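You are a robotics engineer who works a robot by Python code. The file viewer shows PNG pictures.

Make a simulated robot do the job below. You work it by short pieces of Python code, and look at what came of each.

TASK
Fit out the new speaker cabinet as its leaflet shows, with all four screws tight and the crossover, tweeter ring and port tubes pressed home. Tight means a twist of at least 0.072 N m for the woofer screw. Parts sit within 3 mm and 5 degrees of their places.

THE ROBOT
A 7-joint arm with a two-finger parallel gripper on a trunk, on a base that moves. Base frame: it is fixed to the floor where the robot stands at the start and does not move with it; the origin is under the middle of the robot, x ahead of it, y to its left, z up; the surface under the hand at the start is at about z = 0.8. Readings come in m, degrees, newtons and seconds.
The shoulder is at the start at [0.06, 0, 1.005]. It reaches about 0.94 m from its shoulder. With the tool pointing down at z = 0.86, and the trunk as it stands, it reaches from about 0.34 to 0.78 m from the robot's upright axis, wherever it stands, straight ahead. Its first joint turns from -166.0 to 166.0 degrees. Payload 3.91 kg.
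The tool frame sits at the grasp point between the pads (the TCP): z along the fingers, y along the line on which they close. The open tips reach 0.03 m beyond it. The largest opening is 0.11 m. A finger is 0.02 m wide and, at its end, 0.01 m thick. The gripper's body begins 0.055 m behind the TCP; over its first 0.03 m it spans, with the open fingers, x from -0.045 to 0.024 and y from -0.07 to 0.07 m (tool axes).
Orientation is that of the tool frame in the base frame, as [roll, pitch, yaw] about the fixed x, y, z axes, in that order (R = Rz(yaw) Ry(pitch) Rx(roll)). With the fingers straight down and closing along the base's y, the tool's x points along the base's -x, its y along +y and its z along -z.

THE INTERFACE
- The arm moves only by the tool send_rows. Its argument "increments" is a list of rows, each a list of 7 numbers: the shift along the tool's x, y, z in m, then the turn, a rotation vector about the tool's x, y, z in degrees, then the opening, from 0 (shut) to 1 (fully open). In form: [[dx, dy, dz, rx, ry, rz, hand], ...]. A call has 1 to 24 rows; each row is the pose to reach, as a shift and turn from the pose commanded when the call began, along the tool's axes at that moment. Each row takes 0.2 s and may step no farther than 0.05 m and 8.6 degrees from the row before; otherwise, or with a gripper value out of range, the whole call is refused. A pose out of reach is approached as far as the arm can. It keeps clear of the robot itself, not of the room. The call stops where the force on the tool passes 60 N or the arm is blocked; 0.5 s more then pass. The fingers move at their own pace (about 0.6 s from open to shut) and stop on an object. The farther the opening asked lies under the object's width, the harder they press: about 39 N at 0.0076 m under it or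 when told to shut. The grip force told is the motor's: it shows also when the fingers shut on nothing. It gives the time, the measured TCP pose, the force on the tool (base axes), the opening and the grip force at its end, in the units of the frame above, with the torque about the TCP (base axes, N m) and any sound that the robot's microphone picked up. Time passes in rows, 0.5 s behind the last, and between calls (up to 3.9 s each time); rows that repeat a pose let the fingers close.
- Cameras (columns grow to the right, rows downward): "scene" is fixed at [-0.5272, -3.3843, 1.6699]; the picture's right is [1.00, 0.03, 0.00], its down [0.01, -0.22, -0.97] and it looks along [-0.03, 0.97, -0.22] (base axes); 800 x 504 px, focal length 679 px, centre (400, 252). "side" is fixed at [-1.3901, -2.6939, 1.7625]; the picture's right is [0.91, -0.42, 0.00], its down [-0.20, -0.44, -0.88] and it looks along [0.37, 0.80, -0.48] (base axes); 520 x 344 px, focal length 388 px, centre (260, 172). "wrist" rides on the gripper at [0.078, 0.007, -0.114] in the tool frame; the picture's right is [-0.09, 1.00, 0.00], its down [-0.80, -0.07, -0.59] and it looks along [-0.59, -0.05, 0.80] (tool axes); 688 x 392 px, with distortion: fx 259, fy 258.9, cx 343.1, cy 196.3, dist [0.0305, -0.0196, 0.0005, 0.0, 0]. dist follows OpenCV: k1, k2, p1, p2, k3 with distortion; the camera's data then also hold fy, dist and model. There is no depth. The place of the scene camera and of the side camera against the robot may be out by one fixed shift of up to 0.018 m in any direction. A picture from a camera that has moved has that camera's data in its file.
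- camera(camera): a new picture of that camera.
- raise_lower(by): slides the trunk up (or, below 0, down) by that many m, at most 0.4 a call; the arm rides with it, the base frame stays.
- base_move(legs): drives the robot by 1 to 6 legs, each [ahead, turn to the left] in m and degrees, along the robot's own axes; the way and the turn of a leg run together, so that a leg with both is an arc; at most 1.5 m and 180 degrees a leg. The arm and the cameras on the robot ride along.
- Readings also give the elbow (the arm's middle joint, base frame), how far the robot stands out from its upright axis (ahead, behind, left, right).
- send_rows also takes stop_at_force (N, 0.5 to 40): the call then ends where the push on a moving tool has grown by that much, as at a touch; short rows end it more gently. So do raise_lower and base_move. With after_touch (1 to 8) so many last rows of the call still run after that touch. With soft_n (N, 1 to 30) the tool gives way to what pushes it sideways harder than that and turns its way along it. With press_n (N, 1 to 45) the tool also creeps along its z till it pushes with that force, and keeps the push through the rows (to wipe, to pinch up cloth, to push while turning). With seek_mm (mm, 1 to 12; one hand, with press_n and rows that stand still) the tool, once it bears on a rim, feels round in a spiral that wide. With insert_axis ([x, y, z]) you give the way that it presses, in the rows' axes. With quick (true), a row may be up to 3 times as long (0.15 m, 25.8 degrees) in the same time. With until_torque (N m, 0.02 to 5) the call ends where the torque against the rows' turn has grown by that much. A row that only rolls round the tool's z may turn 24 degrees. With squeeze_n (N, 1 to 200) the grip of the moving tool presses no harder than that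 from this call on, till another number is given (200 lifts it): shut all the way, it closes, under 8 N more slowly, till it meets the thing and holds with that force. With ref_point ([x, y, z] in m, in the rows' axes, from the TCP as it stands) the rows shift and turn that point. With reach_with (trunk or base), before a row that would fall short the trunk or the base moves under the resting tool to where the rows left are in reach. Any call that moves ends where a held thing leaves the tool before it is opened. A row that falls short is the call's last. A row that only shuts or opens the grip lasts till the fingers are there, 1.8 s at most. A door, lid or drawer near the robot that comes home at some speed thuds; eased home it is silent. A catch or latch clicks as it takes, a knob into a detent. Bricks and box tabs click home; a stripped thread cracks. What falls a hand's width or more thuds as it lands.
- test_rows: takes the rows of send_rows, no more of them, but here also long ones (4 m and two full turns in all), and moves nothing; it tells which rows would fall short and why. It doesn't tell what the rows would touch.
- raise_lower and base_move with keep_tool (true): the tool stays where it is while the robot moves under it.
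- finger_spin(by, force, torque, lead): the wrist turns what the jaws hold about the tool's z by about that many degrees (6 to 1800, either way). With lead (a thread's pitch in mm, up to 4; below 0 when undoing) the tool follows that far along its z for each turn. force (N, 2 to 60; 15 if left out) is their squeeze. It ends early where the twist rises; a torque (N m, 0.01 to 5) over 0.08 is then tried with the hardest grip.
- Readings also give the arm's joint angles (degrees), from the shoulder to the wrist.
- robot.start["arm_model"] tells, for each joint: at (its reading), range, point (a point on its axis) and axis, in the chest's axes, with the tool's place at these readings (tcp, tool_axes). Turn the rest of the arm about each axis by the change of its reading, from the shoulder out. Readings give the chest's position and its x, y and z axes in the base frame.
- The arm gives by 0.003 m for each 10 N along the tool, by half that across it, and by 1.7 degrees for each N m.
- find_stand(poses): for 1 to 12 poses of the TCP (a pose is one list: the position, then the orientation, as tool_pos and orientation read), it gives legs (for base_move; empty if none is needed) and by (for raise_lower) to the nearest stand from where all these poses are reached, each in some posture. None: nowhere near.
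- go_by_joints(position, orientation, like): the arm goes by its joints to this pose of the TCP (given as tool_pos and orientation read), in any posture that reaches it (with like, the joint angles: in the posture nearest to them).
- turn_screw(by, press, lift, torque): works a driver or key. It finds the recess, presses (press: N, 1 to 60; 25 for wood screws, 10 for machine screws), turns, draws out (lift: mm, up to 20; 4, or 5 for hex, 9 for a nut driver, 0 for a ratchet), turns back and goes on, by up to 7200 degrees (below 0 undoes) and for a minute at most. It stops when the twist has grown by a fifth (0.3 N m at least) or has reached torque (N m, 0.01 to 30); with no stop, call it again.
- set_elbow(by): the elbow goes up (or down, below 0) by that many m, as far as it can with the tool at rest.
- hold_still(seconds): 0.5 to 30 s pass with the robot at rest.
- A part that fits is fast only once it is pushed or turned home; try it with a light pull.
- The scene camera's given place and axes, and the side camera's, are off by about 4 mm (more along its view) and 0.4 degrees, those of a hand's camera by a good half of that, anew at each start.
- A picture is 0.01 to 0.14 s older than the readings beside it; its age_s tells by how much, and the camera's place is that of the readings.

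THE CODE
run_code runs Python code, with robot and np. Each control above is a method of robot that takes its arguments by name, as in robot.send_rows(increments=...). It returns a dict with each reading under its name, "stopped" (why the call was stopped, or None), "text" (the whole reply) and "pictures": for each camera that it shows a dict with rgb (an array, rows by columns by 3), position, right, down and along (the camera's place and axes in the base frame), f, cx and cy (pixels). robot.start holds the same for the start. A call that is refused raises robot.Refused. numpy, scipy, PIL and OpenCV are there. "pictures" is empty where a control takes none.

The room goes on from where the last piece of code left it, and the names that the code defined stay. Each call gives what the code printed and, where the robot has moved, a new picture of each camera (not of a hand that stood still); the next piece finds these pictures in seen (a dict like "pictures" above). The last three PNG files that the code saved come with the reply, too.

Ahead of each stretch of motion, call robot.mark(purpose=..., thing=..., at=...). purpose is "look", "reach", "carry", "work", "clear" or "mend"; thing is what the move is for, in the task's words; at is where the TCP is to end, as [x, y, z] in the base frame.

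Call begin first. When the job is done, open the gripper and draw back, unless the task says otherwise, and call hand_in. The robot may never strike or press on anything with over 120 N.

Request:
begin()

```text
The code runs in /workdir/runs/start0.
time_s: 0.0
tool_pos: [0.4027, 0.0829, 1.2366]
orientation: [180.0, 0.0, -180.0]
force: [0.5, -0.5, -0.3]
torque: [-0.01, -0.01, -0.02]
opening: 0.1099
finger_force: 0.2
joint angles: [-4.7, -4.9, 8.2, 92.0, 0.7, 92.8, 12.9]
elbow: [0.0631, 0.0092, 1.389]
trunk travel left (down, up): [-0.45, 0.16]
robot x, y, heading: [-0.0003, 0.0023, 0.0]
stands out: [0.45, 0.25, 0.258, 0.258]
chest position: [-0.0007, -0.0005, 1.0056]
chest axes: [[1.0, 0.0, 0.0], [0.0, 1.0, -0.0001], [0.0, 0.0001, 1.0]]
at 0 s; pictures: scene, wrist, side
```

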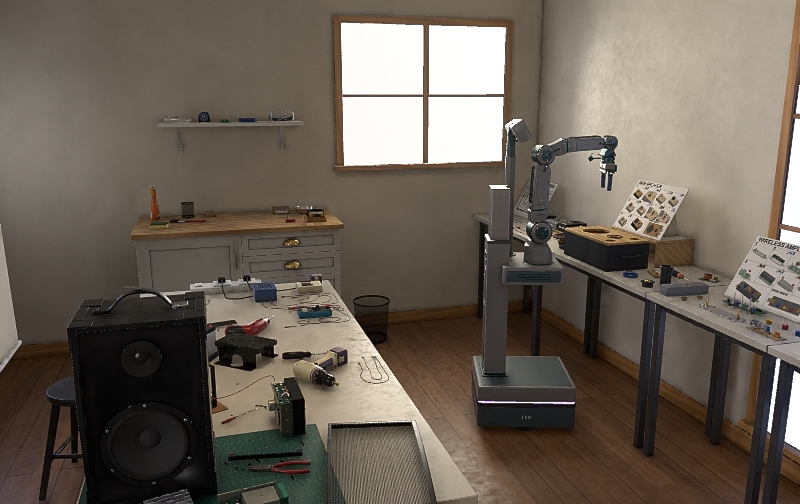

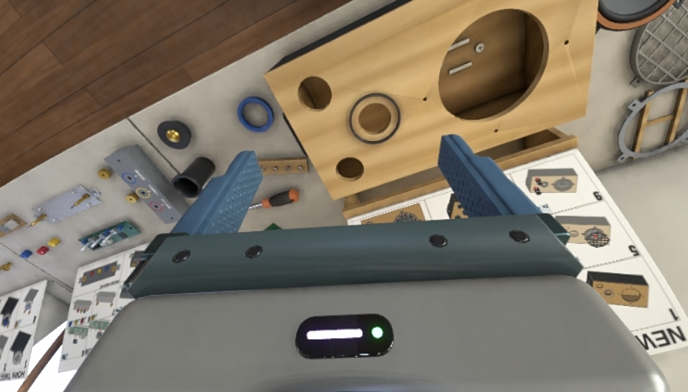

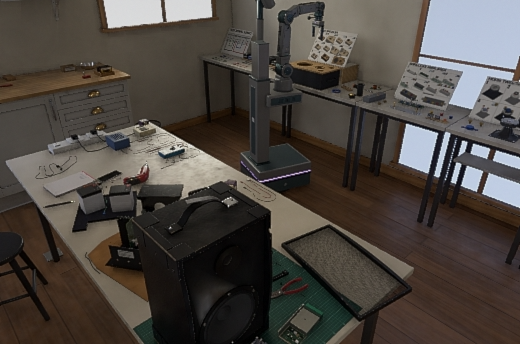

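```python
import os, json, cv2
from PIL import Image
print(os.getcwd(), os.listdir('.'))
s=robot.start
for k,v in s.items():
    if k!='pictures': print(k, v)
for k,p in s['pictures'].items():
    print(k,{a:(b if a!='rgb' else b.shape) for a,b in p.items()})
def crop(img,box,sc,name):
    im=Image.fromarray(img).crop(box); im=im.resize((int(im.width*sc),int(im.height*sc)),Image.BICUBIC); im.save(name)
crop(s['pictures']['scene']['rgb'],(500,110,800,350),4,'a.png')
crop(s['pictures']['wrist']['rgb'],(0,0,688,392),2.4,'b.png')
crop(s['pictures']['side']['rgb'],(220,0,460,160),5,'c.png')
```

```text
/workdir/runs/start0 ['now.json', '.link', '.new', '.mark', '.shown', 'printed.txt', 'pics']
stopped None
text time_s: 0.0
tool_pos: [0.4027, 0.0829, 1.2366]
orientation: [180.0, 0.0, -180.0]
force: [0.5, -0.5, -0.3]
torque: [-0.01, -0.01, -0.02]
opening: 0.1099
finger_force: 0.2
joint angles: [-4.7, -4.9, 8.2, 92.0, 0.7, 92.8, 12.9]
elbow: [0.0631, 0.0092, 1.389]
trunk travel left (down, up): [-0.45, 0.16]
robot x, y, heading: [-0.0003, 0.0023, 0.0]
stands out: [0.45, 0.25, 0.258, 0.258]
chest position: [-0.0007, -0.0005, 1.0056]
chest axes: [[1.0, 0.0, 0.0], [0.0, 1.0, -0.0001], [0.0, 0.0001, 1.0]]
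time_s 0.0
tool_pos [0.4027, 0.0829, 1.2366]
orientation [180.0, 0.0, -180.0]
force [0.5, -0.5, -0.3]
torque [-0.01, -0.01, -0.02]
opening 0.1099
finger_force 0.2
joint angles [-4.7, -4.9, 8.2, 92.0, 0.7, 92.8, 12.9]
elbow [0.0631, 0.0092, 1.389]
trunk travel left (down, up) [-0.45, 0.16]
robot x, y, heading [-0.0003, 0.0023, 0.0]
stands out [0.45, 0.25, 0.258, 0.258]
chest position [-0.0007, -0.0005, 1.0056]
chest axes [[1.0, 0.0, 0.0], [0.0, 1.0, -0.0001], [0.0, 0.0001, 1.0]]
arm_model {'at': [-4.69, -4.91, 8.2, 92.04, 0.7, 92.82, 12.9], 'range': [[-164.0, 164.0], [-84.0, 118.0], [-147.0, 147.0], [2.0, 147.0], [-164.0, 164.0], [-115.0, 115.0], [-172.0, 172.0]], 'point': [[0.06, -0.0001, -0.1599], [0.06, -0.0001, 0.0001], [0.0503, -0.0009, 0.1136], [0.0643, 0.0056, 0.3819], [0.1714, 0.0306, 0.4251], [0.4031, 0.0837, 0.4369], [0.4031, 0.0837, 0.3669]], 'axis': [[0.0, 0.0001, -1.0], [-0.0818, 0.9966, 0.0001], [-0.0854, -0.0071, 0.9963], [-0.2226, 0.9748, -0.0121], [0.9736, 0.2229, 0.0493], [-0.2232, 0.9748, 0.0001], [0.0, 0.0001, -1.0]], 'slides': [False, False, False, False, False, False, False], 'tcp': [0.4031, 0.0837, 0.2319], 'tool_axes': [[-1.0, 0.0001, 0.0], [0.0001, 1.0, 0.0001], [0.0, 0.0001, -1.0]]}
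scene {'position': array([-0.5272, -3.3843,  1.6699]), 'right': array([0.9996, 0.0298, 0.    ]), 'down': array([ 0.0067, -0.2239, -0.9746]), 'along': array([-0.029 ,  0.9742, -0.224 ]), 'f': 679.0, 'cx': 400.0, 'cy': 252.0, 'age_s': 0.033, 'rgb': (504, 800, 3)}
wrist {'position': array([0.3252, 0.0904, 1.3525]), 'right': array([ 8.91e-02,  9.96e-01, -1.00e-04]), 'down': array([ 0.8001, -0.0716,  0.5956]), 'along': array([ 0.5932, -0.0531, -0.8033]), 'f': 259.0, 'cx': 343.1, 'cy': 196.3, 'fy': 258.9, 'dist': array([ 0.0305, -0.0196,  0.0005,  0.    ,  0.    ]), 'model': 'radial', 'age_s': 0.027, 'rgb': (392, 688, 3)}
side {'position': array([-1.3901, -2.6939,  1.7625]), 'right': array([ 0.9091, -0.4165,  0.    ]), 'down': array([-0.2005, -0.4377, -0.8765]), 'along': array([ 0.3651,  0.7968, -0.4814]), 'f': 387.7, 'cx': 260.0, 'cy': 172.0, 'age_s': 0.045, 'rgb': (344, 520, 3)}
at 0 s; pictures: a.png, b.png, c.png
```

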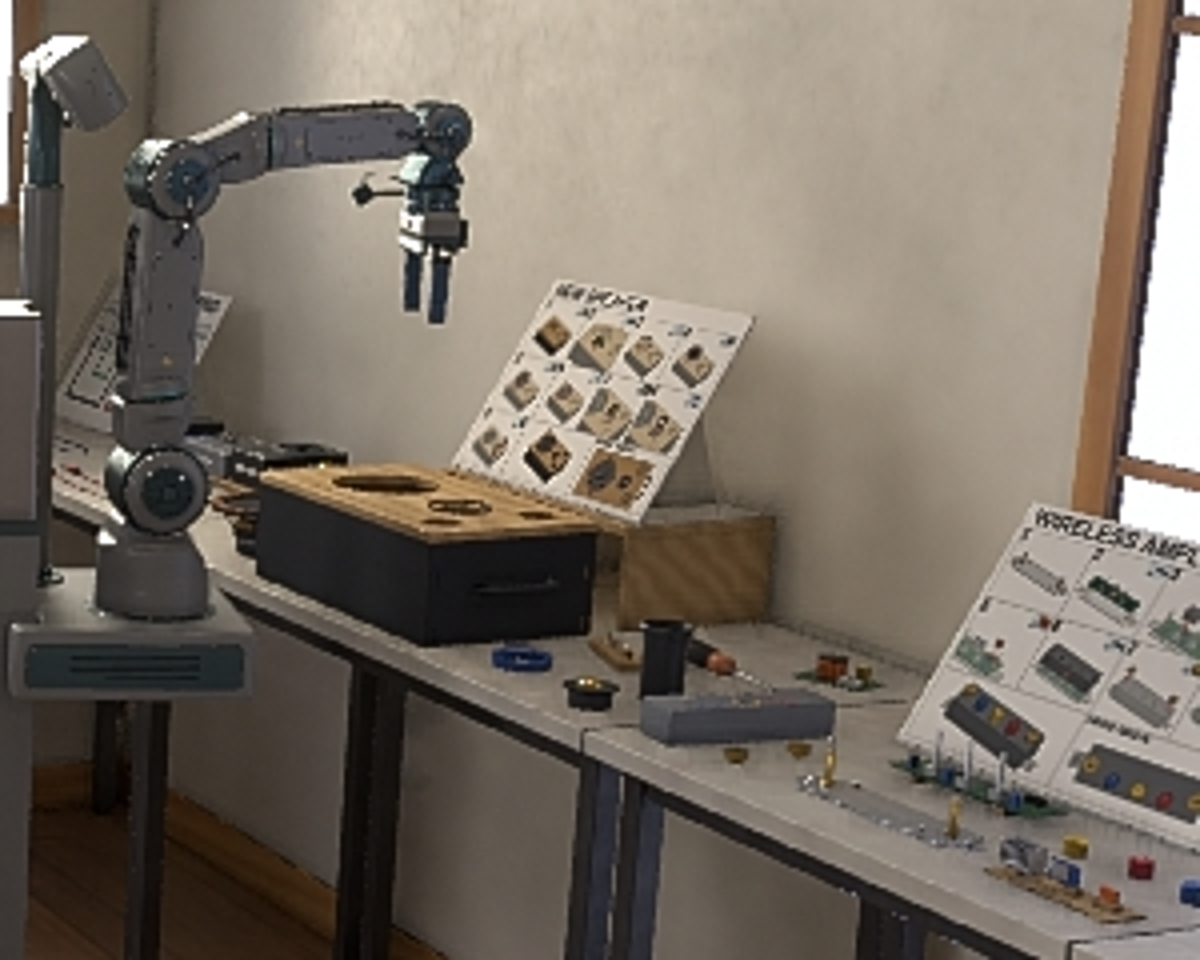

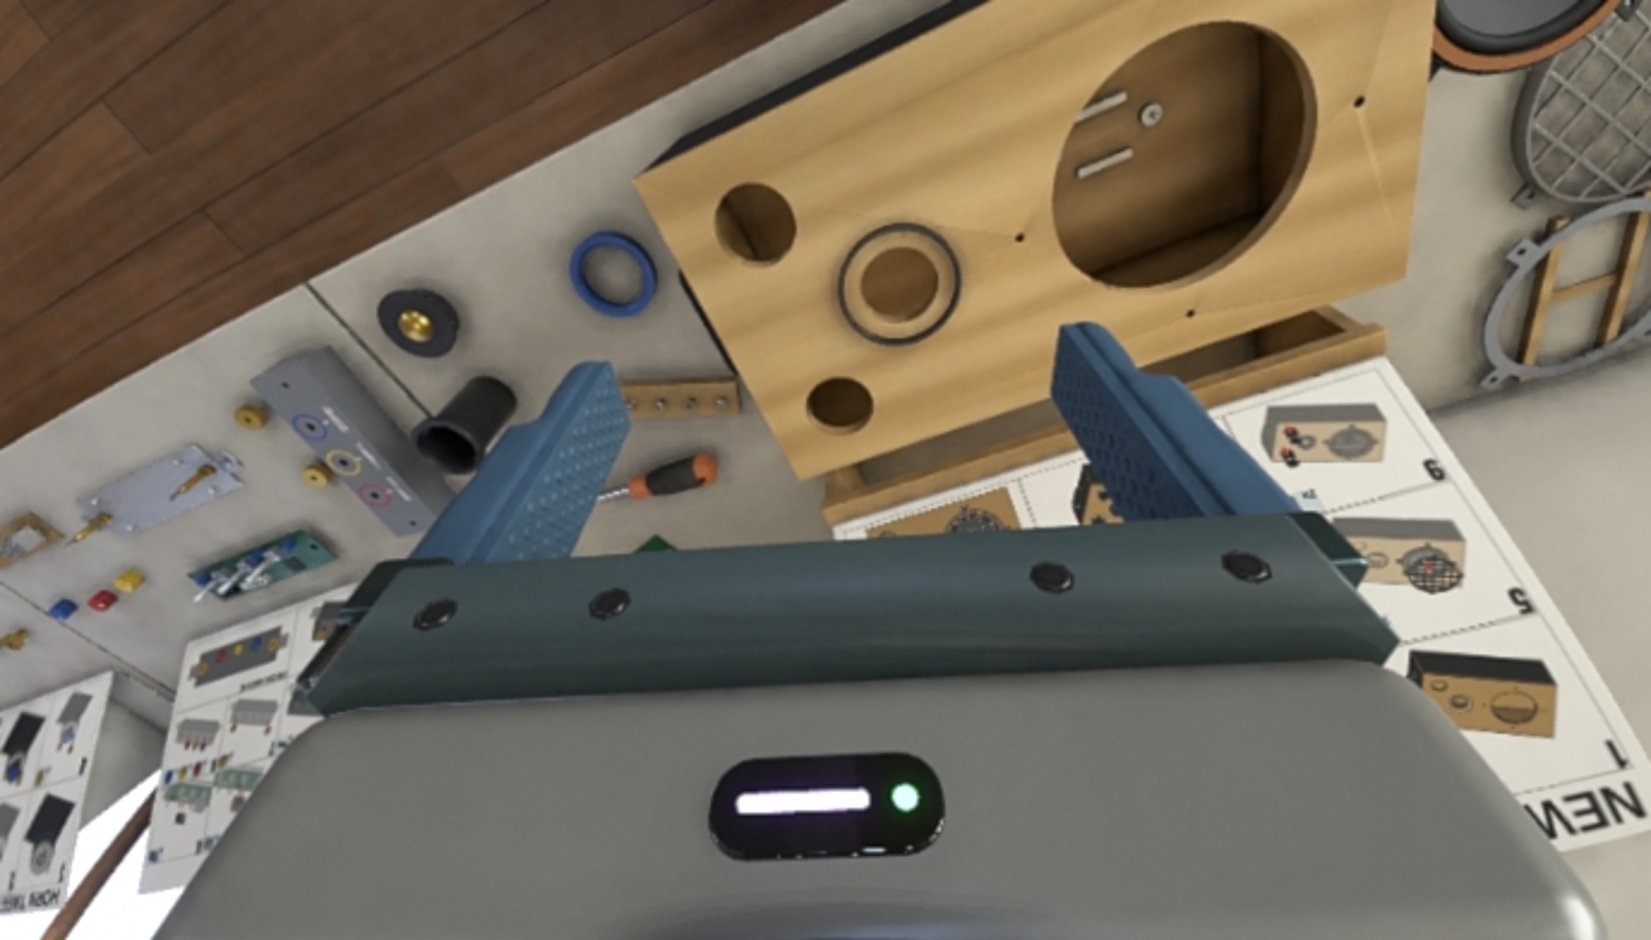

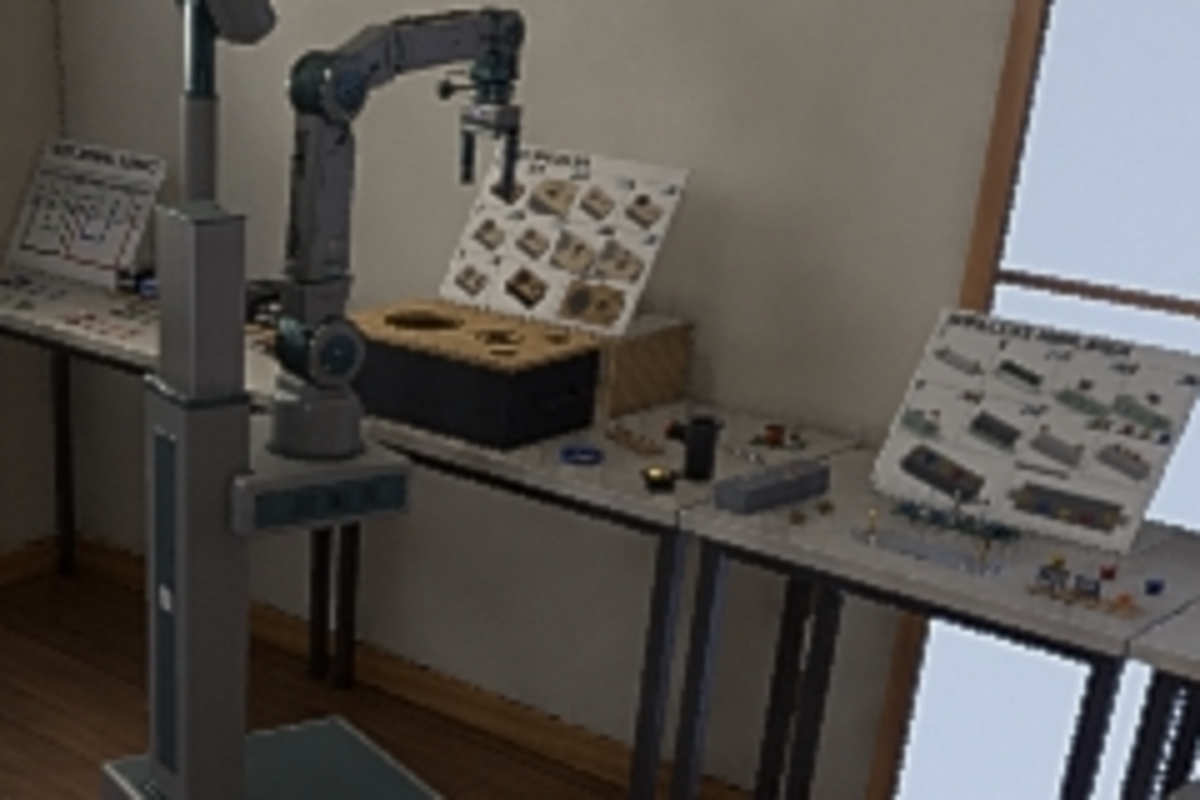

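```python
from scipy.spatial.transform import Rotation as Rot, Slerp
np.set_printoptions(precision=4,suppress=True,linewidth=160)
def camR(p):
    R=np.array([p['right'],p['down'],p['along']],float).T
    u,_,vt=np.linalg.svd(R); return u@vt
def Kd(p):
    K=np.array([[p['f'],0,p['cx']],[0,p.get('fy',p['f']),p['cy']],[0,0,1.]])
    return K,np.array(p.get('dist',np.zeros(5)),float)
def ray(p,uv):
    K,d=Kd(p)
    n=cv2.undistortPointsIter(np.array(uv,float).reshape(-1,1,2),K,d,None,None,(3,50,1e-9)).reshape(-1,2)
    v=np.c_[n,np.ones(len(n))]@camR(p).T
    v/=np.linalg.norm(v,axis=1)[:,None]
    return v if np.ndim(uv)>1 else v[0]
def onz(p,uv,z):
    v=ray(p,uv); o=np.array(p['position'])
    return o+v*((z-o[2])/v[...,2])[...,None]
def proj(p,P):
    K,d=Kd(p); P=np.array(P,float)
    c=(P.reshape(-1,3)-p['position'])@camR(p)
    uv=cv2.projectPoints(c,np.zeros(3),np.zeros(3),K,d)[0].reshape(-1,2)
    return uv if P.ndim>1 else uv[0]
def tri(obs):
    A=np.zeros((3,3));b=np.zeros(3)
    for p,uv in obs:
        v=ray(p,uv);M=np.eye(3)-np.outer(v,v);A+=M;b+=M@np.array(p['position'])
    X=np.linalg.solve(A,b)
    return X,[np.round(proj(p,X)-uv,1) for p,uv in obs]
S0=s['pictures']['scene'];W0=s['pictures']['wrist'];D0=s['pictures']['side']
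def sc(x,y): return (500+x/4-.375,110+y/4-.375)
def wr(x,y): return (x/2.4-.3,y/2.4-.3)
print('cab near right',tri([(S0,sc(430,541)),(W0,wr(634,178))]))
print('cab far right',tri([(S0,sc(598,529)),(W0,wr(799,479))]))
print('leaflet BR',tri([(S0,sc(638,524)),(W0,wr(833,527))]))
print('leaflet BL',tri([(S0,sc(452,466)),(W0,wr(1386,356))]))
print('blue',tri([(S0,sc(521,655)),(W0,wr(613,274))]))
print('tweeter',tri([(S0,sc(591,684)),(W0,wr(416,324))]))
print('tube',tri([(S0,sc(667,625)),(W0,wr(447,447))]))
print('ring',tri([(S0,sc(460,505)),(W0,wr(899,284))]))
def sd(x,y): return (220+x/5-.4,y/5-.4)
print('leaf TR',tri([(S0,sc(755,316)),(D0,sd(690,170))]))
```

```text
cab near right (array([ 0.4039, -0.0336,  0.942 ]), [array([-1.4,  0.2]), array([-0. ,  4.9])])
cab far right (array([0.6393, 0.0409, 0.9417]), [array([-0.7,  0.5]), array([-0.1,  2.1])])
leaflet BR (array([0.6966, 0.0647, 0.9423]), [array([-0.9,  0.7]), array([-0.2,  2.7])])
leaflet BL (array([0.5696, 0.4742, 0.941 ]), [array([-1.2,  0.4]), array([-1.5,  4. ])])
blue (array([ 0.5016, -0.1114,  0.8144]), [array([-1.7,  0.5]), array([-0.1,  4.1])])
tweeter (array([ 0.5271, -0.2947,  0.827 ]), [array([-1.8,  0.7]), array([0. , 4.1])])
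tube (array([ 0.6168, -0.2757,  0.8927]), [array([-1.6,  0.9]), array([-0.3,  3.7])])
ring (array([0.4814, 0.1245, 0.9547]), [array([-1.8,  0.5]), array([-0.9,  6. ])])
leaf TR (array([0.8724, 0.1891, 1.194 ]), [array([-0.2,  0.8]), array([ 0.1, -0.5])])
at 0 s; pictures: none, as the robot has not moved
```

```python
TH=np.radians(17.3)
U=np.array([np.cos(TH),np.sin(TH),0]);V=np.array([-np.sin(TH),np.cos(TH),0]);Z=np.array([0,0,1.])
def B(u,v,z): return u*U+v*V+z*Z
def uvz(P): P=np.array(P); return np.stack([P@U,P@V,P[...,2]],-1)
def planeview(p,O,ex,ey,w,h,res,interp=cv2.INTER_CUBIC):
    xs=(np.arange(int(w/res))+.5)*res; ys=(np.arange(int(h/res))+.5)*res
    X,Y=np.meshgrid(xs,ys)
    P=O+X[...,None]*ex+Y[...,None]*ey
    c=(P.reshape(-1,3)-p['position'])@camR(p)
    K,d=Kd(p)
    x=c[:,0]/c[:,2];y=c[:,1]/c[:,2];r2=x*x+y*y
    k=1+d[0]*r2+d[1]*r2*r2
    xd=x*k+2*d[2]*x*y+d[3]*(r2+2*x*x);yd=y*k+d[2]*(r2+2*y*y)+2*d[3]*x*y
    uu=K[0,0]*xd+K[0,2];vv=K[1,1]*yd+K[1,2]
    bad=(c[:,2]<=0)|(r2>3.2);uu[bad]=-10;vv[bad]=-10
    return cv2.remap(p['rgb'],uu.reshape(X.shape).astype('f4'),vv.reshape(X.shape).astype('f4'),interp)
def ortho(p,z,u0,u1,v0,v1,res,name=None,grid=0.05,gain=1):
    # picture: up=+u, left=+v
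    im=planeview(p,B(u1,v1,z),-V,-U,v1-v0,u1-u0,res)
    if gain!=1: im=(255*(im/255.)**(1/gain)).astype('u1')
    im=np.ascontiguousarray(im)
    if grid:
        for u in np.arange(np.ceil(u0/grid)*grid,u1,grid):
            y=int((u1-u)/res);cv2.line(im,(0,y),(12,y),(255,0,0),1);cv2.putText(im,'%.3f'%u,(14,y+4),0,.4,(255,0,0),1)
            for v in np.arange(np.ceil(v0/grid)*grid,v1,grid):
                cv2.circle(im,(int((v1-v)/res),y),1,(0,255,255),-1)
        for v in np.arange(np.ceil(v0/grid)*grid,v1,grid):
            x=int((v1-v)/res);cv2.line(im,(x,0),(x,12),(255,0,0),1);cv2.putText(im,'%.3f'%v,(x-20,24),0,.4,(255,0,0),1)
    if name: Image.fromarray(im).save(name)
    return im
ortho(W0,0.80,0.25,0.95,-0.6,0.8,0.001,'a.png',0.1)
ortho(W0,0.942,0.3,0.75,-0.25,0.4,0.0005,'b.png',0.05)
crop(S0['rgb'],(600,170,700,250),12,'c.png')
```

```text
at 0 s; pictures: a.png, b.png, c.png
```

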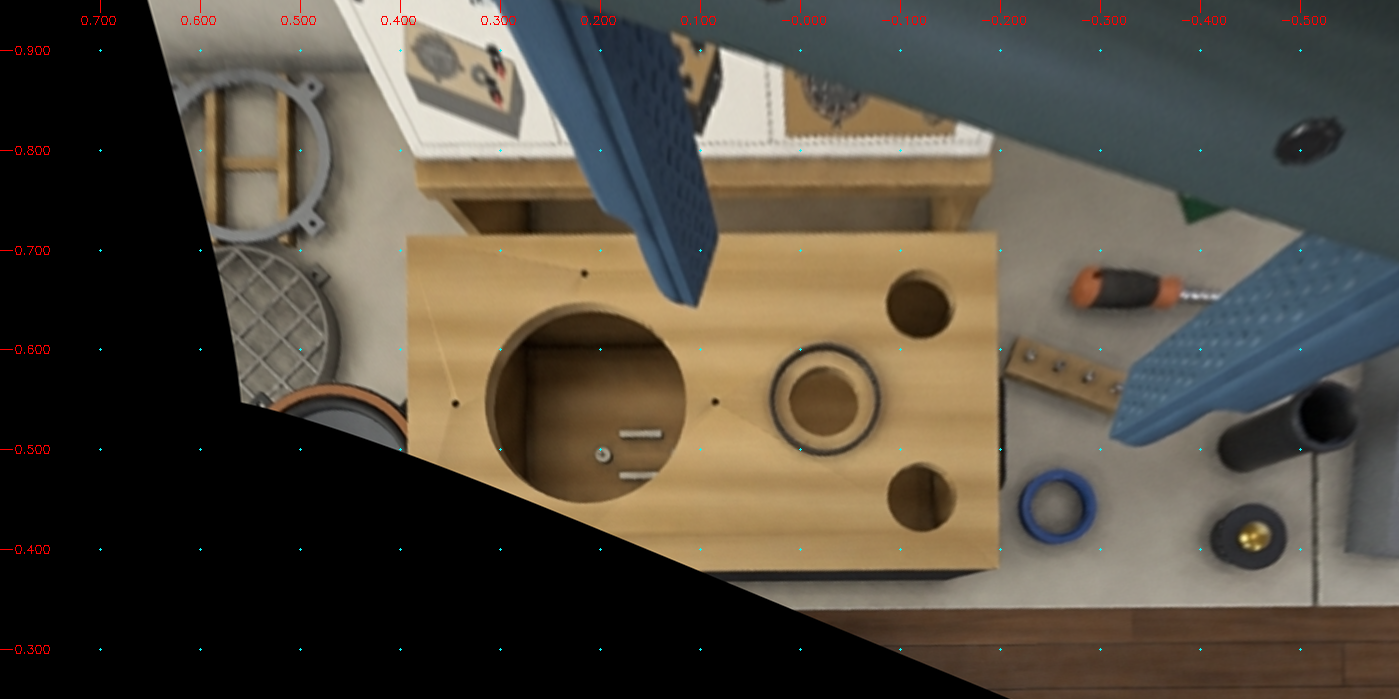

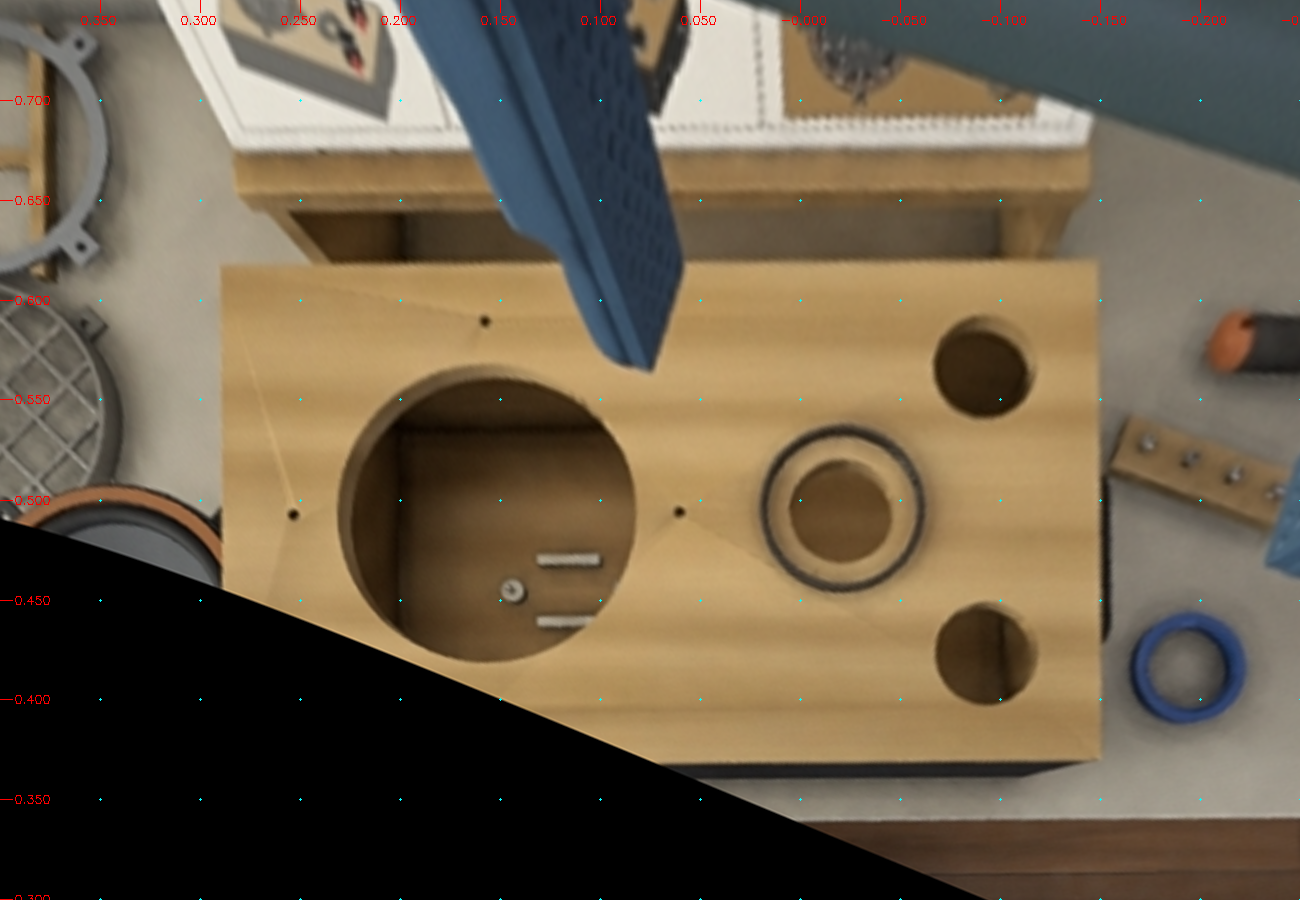

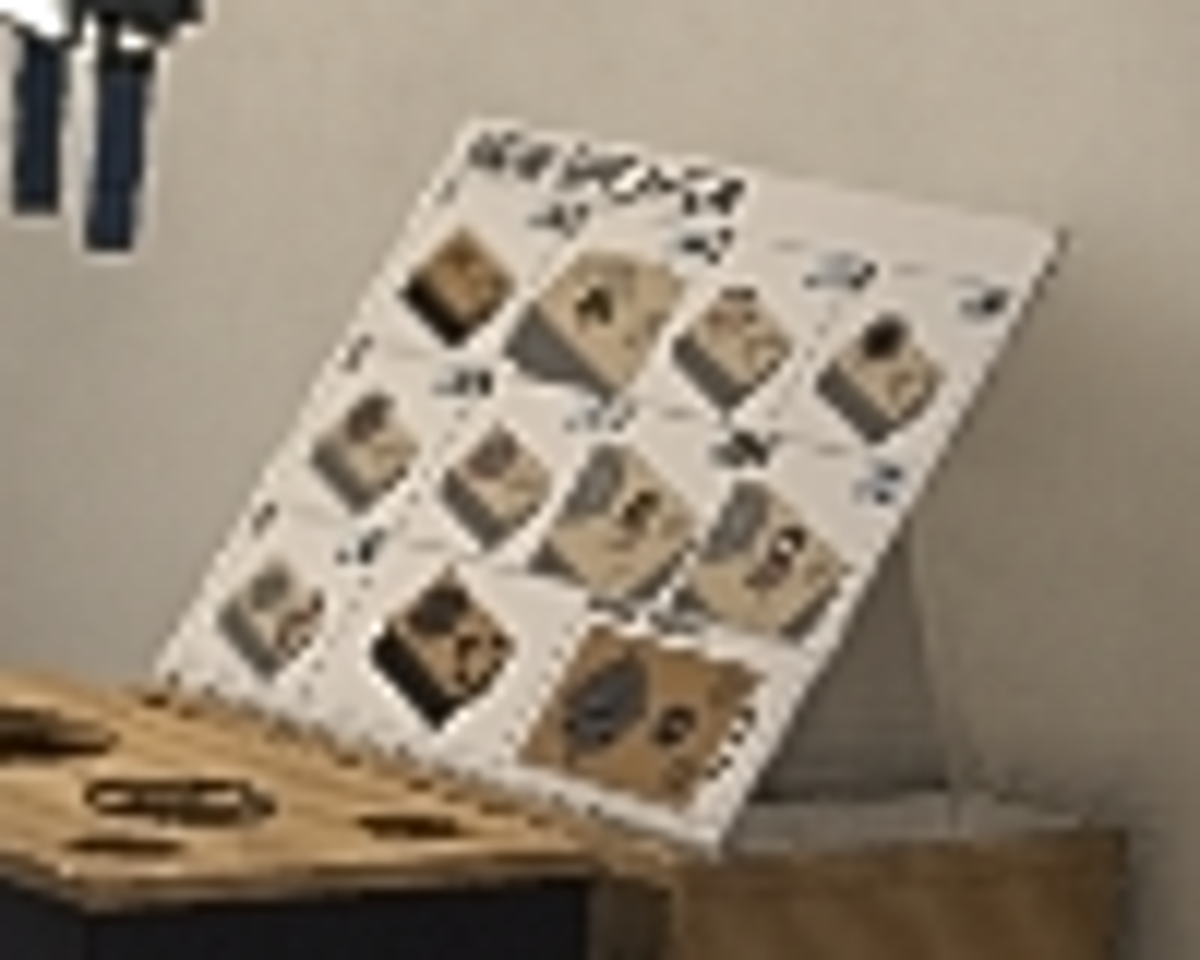

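```python
R0=np.diag([-1.,1,-1])
def Rdown(yaw=0,tilt=0):
    """tool down, yaw (deg) against the bench frame; tilt>0 leans the fingers toward the hand's own 'ahead'"""
    return Rot.from_euler('z',np.degrees(TH)+yaw,degrees=True).as_matrix()@Rot.from_euler('y',-tilt,degrees=True).as_matrix()@R0
def Rof(r): return Rot.from_euler('xyz',r['orientation'],degrees=True).as_matrix()
def eul(R): return Rot.from_matrix(R).as_euler('xyz',degrees=True)
st={'p':np.array(s['tool_pos']),'R':Rof(s),'h':1.0,'last':s}
CAMT=Rof(s).T@(W0['position']-np.array(s['tool_pos'])); CAMR=Rof(s).T@camR(W0)
print(CAMT,CAMR)
def fakecam(p,R):
    q=dict(W0);q['position']=p+R@CAMT;M=R@CAMR;q['right'],q['down'],q['along']=M.T;return q
def torows(poses):
    return [[*map(float,st['R'].T@(p-st['p'])),*map(float,Rot.from_matrix(st['R'].T@R).as_rotvec(degrees=True)),float(np.clip(h,0,1))] for p,R,h in poses]
def path(wps,v=0.04,w=7.5,blend=0.03,ease=True):
    """wps: list of (p,R,h) (None keeps); returns poses along a rounded path; v,w: largest step per row"""
    P=[st['p']];Rs=[st['R']];H=[st['h']]
    for p,R,h in wps:
        P.append(P[-1] if p is None else np.array(p,float));Rs.append(Rs[-1] if R is None else R);H.append(H[-1] if h is None else h)
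    P=np.array(P);n=len(P)-1
    L=np.array([max(np.linalg.norm(P[i+1]-P[i])/v,np.degrees(Rot.from_matrix(Rs[i].T@Rs[i+1]).magnitude())/w,1e-3) for i in range(n)])
    T=np.r_[0,np.cumsum(L)];sl=Slerp(T,Rot.from_matrix(np.array(Rs)))
    def lin(t): return np.array([np.interp(t,T,P[:,k]) for k in range(3)])
    def pos(t):
        for i in range(1,n):
            d0=np.linalg.norm(P[i]-P[i-1]);d1=np.linalg.norm(P[i+1]-P[i])
            if min(d0,d1)<1e-4: continue
            a=L[i-1]*min(.5,blend/d0);b=L[i]*min(.5,blend/d1)
            if T[i]-a<t<T[i]+b:
                x=(t-(T[i]-a))/(a+b)
                return (1-x)**2*lin(T[i]-a)+2*x*(1-x)*P[i]+x*x*lin(T[i]+b)
        return lin(t)
    if ease:
        N=int(np.ceil(T[-1]+1.0-1e-6)); N=max(N,1)
        wt=np.ones(N)
        if N>=3: wt[0]=wt[-1]=.5
        ts=np.cumsum(wt)/wt.sum()*T[-1]
    else:
        N=max(1,int(np.ceil(T[-1]-1e-6)));ts=np.arange(1,N+1)/N*T[-1]
    ts=np.minimum(ts,T[-1])
    return [(pos(t),sl(t).as_matrix(),np.interp(t,T,H)) for t in ts]
def brief(r):
    print('t',r['time_s'],'uvz',uvz(r['tool_pos']),'ori',r['orientation'],'F(uvz)',uvz(r['force']).round(1),'T(uvz)',uvz(r['torque']).round(2),'open',r['opening'],'ff',r['finger_force'],'q',r['joint angles'],'| stop:',r['stopped'])
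    known=('time_s','tool_pos','orientation','force:','torque','opening','finger_force','joint angles','elbow','trunk travel','robot x','stands out','chest')
    for l in r['text'].split('\n'):
        if not l.startswith(known): print('   >',l)
def sync(r):
    st['p']=np.array(r['tool_pos']);st['R']=Rof(r);st['last']=r
def send(poses,quiet=False,**kw):
    while poses:
        k=len(poses) if len(poses)<=24 else int(np.ceil(len(poses)/np.ceil(len(poses)/24)))
        c,poses=poses[:k],poses[k:]
        r=robot.send_rows(increments=torows(c),**kw)
        st['last']=r;st['h']=c[-1][2]
        if r['stopped'] or any(a in kw for a in('press_n','soft_n','seek_mm')):
            sync(r)
        else:
            st['p'],st['R']=c[-1][0],c[-1][1]
        if not quiet or r['stopped']: brief(r)
        if r['stopped']: break
    return r
def go(wps,v=0.04,w=7.5,blend=0.03,ease=True,**kw): return send(path(wps,v,w,blend,ease),**kw)
def test(wps):
    print(robot.test_rows(increments=torows([(np.array(p),R,1) for p,R,*_ in wps]))['text'])
PICS={}
def snap(name,cam='wrist'):
    p=robot.camera(camera=cam)['pictures'][cam];p['tool']=(np.array(st['last']['tool_pos']),Rof(st['last']));PICS[name]=p;return p
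def show(p,name,sc=2.2,box=None,gain=1,rot=False):
    im=p['rgb']
    if gain!=1: im=(255*(im/255.)**(1/gain)).astype('u1')
    crop(im,box or (0,0,im.shape[1],im.shape[0]),sc,name)
print(uvz(tri([(S0,(600+470/12-.5,170+118/12-.5)),(D0,sd(500,145))])[0]),uvz(np.array([0.8724, 0.1891, 1.194 ])))
# leaflet slope from the scene rays cut with v=const
for uv,v in (((600+470/12-.5,170+118/12-.5),0.282),((600+1065/12-.5,170+228/12-.5),-0.145),(sc(638,524),-0.145),(sc(452,466),0.282)):
    d=ray(S0,uv);o=S0['position'];print(uvz(o+d*(v-o@V)/(d@V)))
```

```text
[ 0.0775  0.0075 -0.1159] [[-0.0891 -0.8001 -0.5932]
 [ 0.996  -0.0716 -0.0531]
 [ 0.0001 -0.5956  0.8033]]
[0.8867 0.3515 1.1905] [ 0.8892 -0.0789  1.194 ]
[0.8392 0.282  1.2067]
[ 0.8362 -0.145   1.2092]
[ 0.69   -0.145   0.9455]
[0.6918 0.282  0.943 ]
at 0 s; pictures: none, as the robot has not moved
```

```python
LO=B(0.68,0.068,0.942);LE=B(0.5,0,0.866);LN=B(-0.866,0,0.5)
def lookpose(s_cam,d,tilt,dv=0):
    R=Rdown(0,tilt)
    c=LO+s_cam*LE+d*LN+dv*V
    return c-R@CAMT,R
for a in [(0.25,0.27,30,0),(0.22,0.30,35,0),(0.30,0.22,27,0),(0.2,0.22,27,0)]:
    p,R=lookpose(*a);q=fakecam(p,R)
    print(a,uvz(p),'tipdist',(p+0.03*R[:,2]-LO)@LN)
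    for sv in (0,.09,.18,.27,.3): print('  ',sv,proj(q,np.array([LO+sv*LE+x*V for x in(.21,0,-.21)])).round().ravel())
    test([(p,R)])
```

```text
(0.25, 0.27, 30, 0) [0.6962 0.0605 1.2319] tipdist 0.10488857181893249
   0 [ 562. -122.  335. -106.  122.  -72.]
   0.09 [570. -26. 343.  -2. 133.  22.]
   0.18 [570.  75. 350.  96. 148. 114.]
   0.27 [568. 170. 356. 185. 161. 200.]
   0.3 [568. 200. 358. 214. 165. 227.]
every row is in reach
(0.22, 0.3, 35, 0) [0.6602 0.0605 1.232 ] tipdist 0.13500731723817244
   0 [ 557. -109.  336.  -91.  130.  -60.]
   0.09 [556.  -9. 344.  13. 148.  35.]
   0.18 [550.  87. 350. 106. 166. 122.]
   0.27 [544. 172. 356. 186. 182. 199.]
   0.3 [542. 199. 358. 211. 187. 223.]
every row is in reach
(0.3, 0.22, 27, 0) [0.7612 0.0605 1.2437] tipdist 0.055422195806671765
   0 [ 558. -160.  329. -189.   98. -133.]
   0.09 [ 599. -102.  337.  -85.   92.  -48.]
   0.18 [614.   6. 345.  32. 100.  58.]
   0.27 [618. 122. 353. 144. 113. 163.]
   0.3 [619. 160. 356. 180. 117. 198.]
would fall short: row 1 (row 1: the arm is stretched; short by 0.023 m and 2.0 degrees; the last pose is in reach with the trunk moved by 0.15 m; with reach_with the robot looks for a place from which the rows are in reach)
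(0.2, 0.22, 27, 0) [0.7112 0.0605 1.1571] tipdist 0.055422195806671806
   0 [602. -91. 338. -72.  92. -36.]
   0.09 [615.  19. 346.  45. 102.  70.]
   0.18 [619. 135. 354. 156. 115. 175.]
   0.27 [620. 246. 362. 261. 127. 275.]
   0.3 [620. 282. 364. 295. 131. 308.]
every row is in reach
at 0 s; pictures: scene, wrist, side
```

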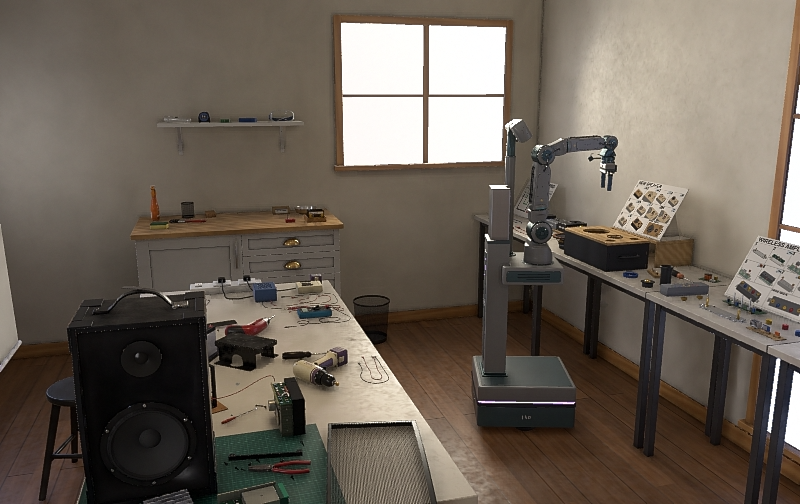

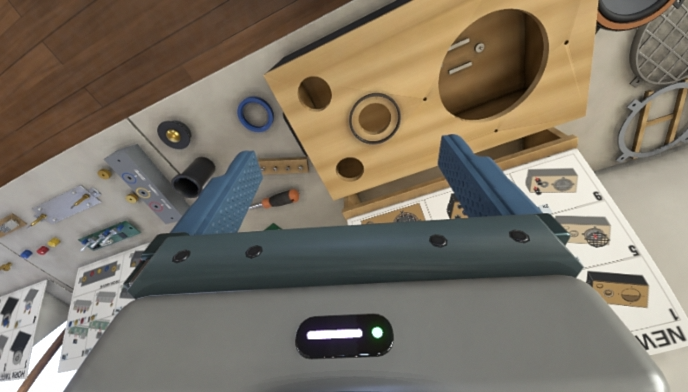

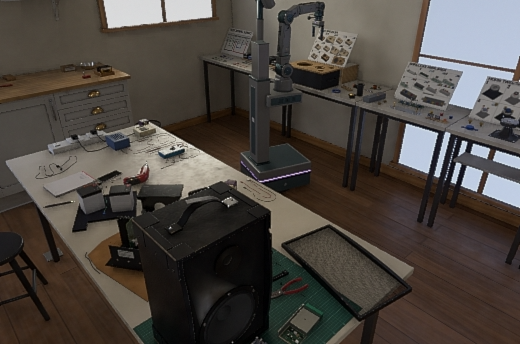

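```python
p,R=lookpose(0.25,0.235,38)
q=fakecam(p,R)
for sv in (0,.09,.18,.27,.3): print('  ',sv,proj(q,np.array([LO+sv*LE+x*V for x in(.21,0,-.21)])).round().ravel())
robot.mark(purpose='look',thing='leaflet',at=list(p))
go([(p,R,None)])
L1=snap('L1')
Image.fromarray(planeview(L1,LO+0.32*LE+0.23*V,-V,-LE,0.46,0.33,0.0003)).save('a.png')
```

```text
0 [ 511.  -73.  325. -220.   89. -130.]
   0.09 [ 616. -110.  336. -100.   71.  -56.]
   0.18 [618.  12. 346.  39.  98.  64.]
   0.27 [602. 131. 354. 152. 128. 169.]
   0.3 [597. 167. 356. 184. 137. 200.]
t 2.5 uvz [0.7369 0.0626 1.2334] ori [-179.9, 38.0, -162.6] F(uvz) [-1.1  0.2 -0.2] T(uvz) [ 0.02  0.02 -0.02] open 0.1099 ff 0.1 q [-17.8, 28.8, 14.0, 56.0, -15.3, 58.9, 13.9] | stop: None
   > joints allow a turn about the tool's z of: [170.0, -200.0]
at 2 s; pictures: scene, wrist, side, a.png
```

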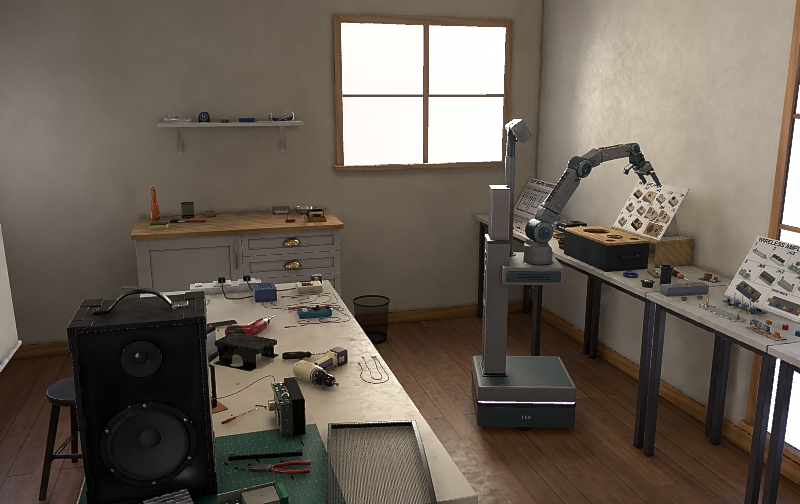

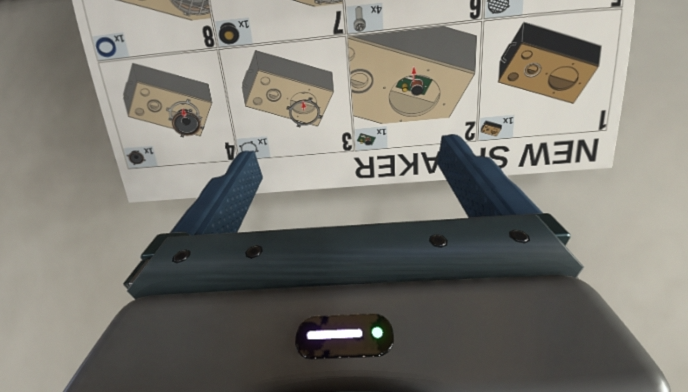

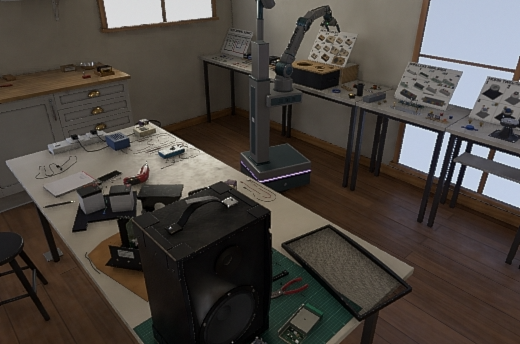

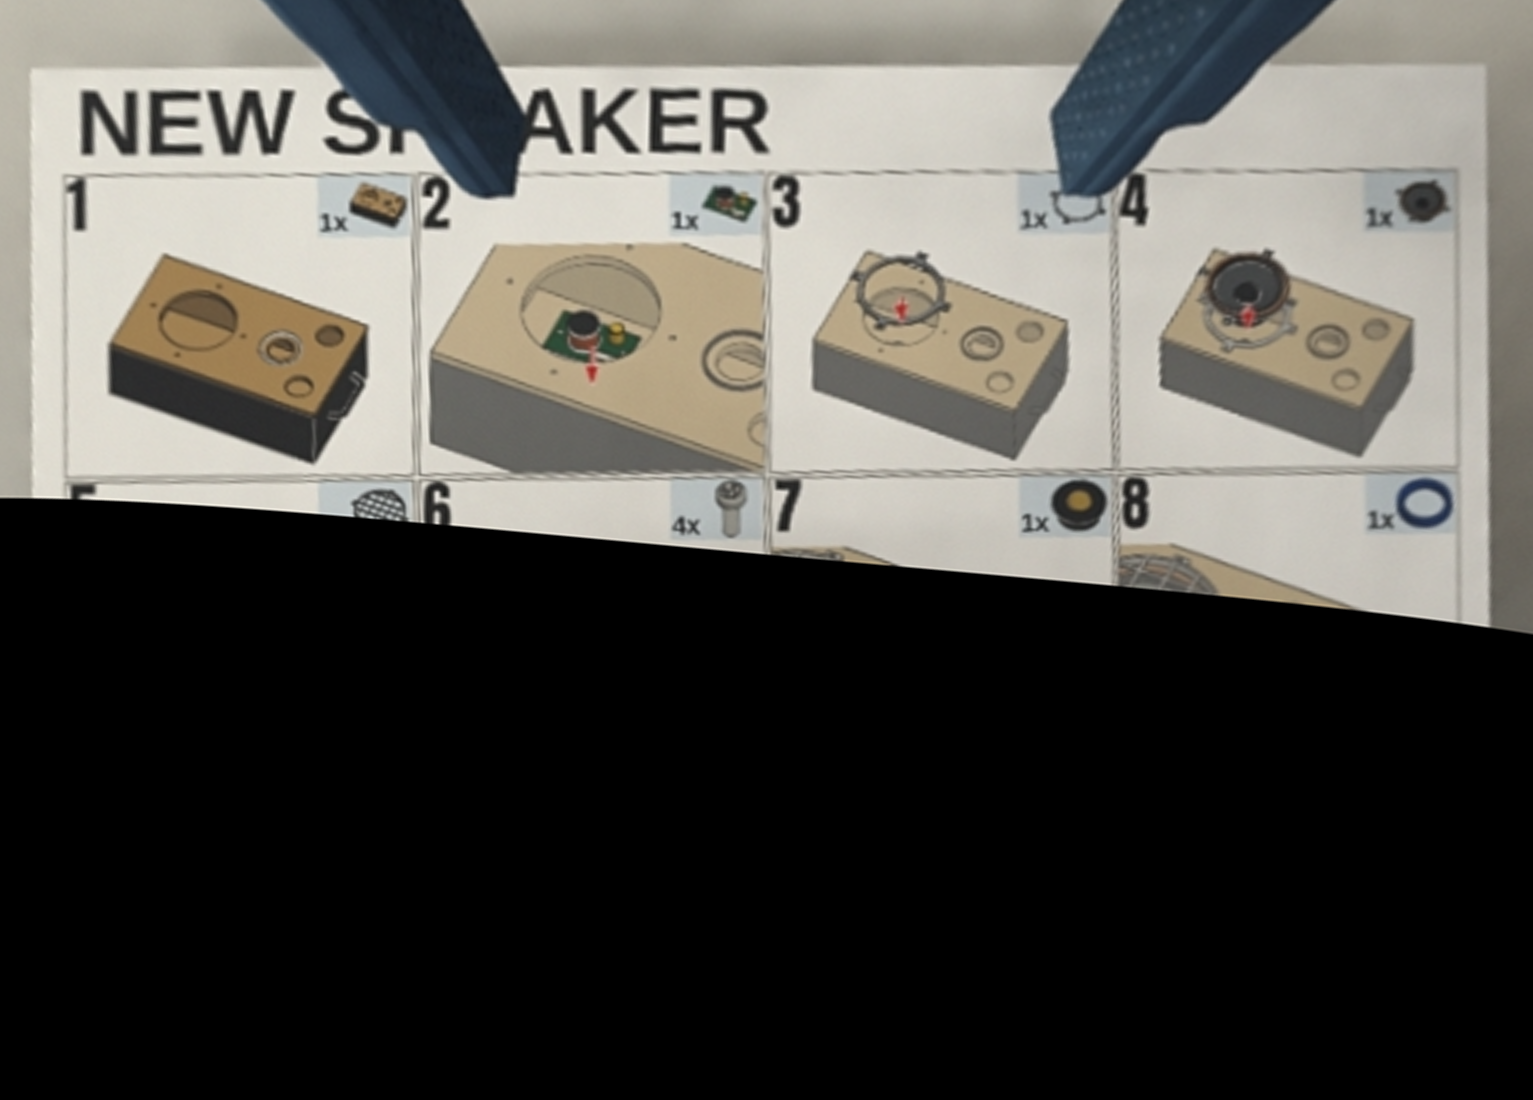

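```python
Image.fromarray(planeview(L1,LO+0.275*LE+0.11*V,-V,-LE,0.11,0.10,0.0001)).save('b.png')
p,R=lookpose(0.135,0.25,27)
q=fakecam(p,R)
for sv in (0,.09,.18,.27,.3): print('  ',sv,proj(q,np.array([LO+sv*LE+x*V for x in(.21,0,-.21)])).round().ravel())
print(uvz(p))
robot.mark(purpose='look',thing='leaflet',at=list(p))
go([(p,R,None)])
L2=snap('L2')
Image.fromarray(planeview(L2,LO+0.21*LE+0.23*V,-V,-LE,0.46,0.22,0.00025)).save('a.png')
```

```text
0 [582.   9. 345.  34. 128.  56.]
   0.09 [586. 112. 352. 132. 139. 150.]
   0.18 [588. 211. 359. 226. 150. 240.]
   0.27 [589. 306. 366. 316. 161. 327.]
   0.3 [589. 337. 368. 346. 164. 355.]
[0.6527 0.0605 1.1158]
t 4.0 uvz [0.6505 0.0609 1.1161] ori [179.7, 27.3, -162.7] F(uvz) [0.3 0.2 0.2] T(uvz) [-0.02 -0.   -0.01] open 0.1099 ff 0.0 q [-15.4, 19.2, 14.3, 86.2, -12.2, 48.7, 16.3] | stop: None
   > joints allow a turn about the tool's z of: [170.0, -220.0]
at 4 s; pictures: scene, wrist, side, b.png, a.png
```

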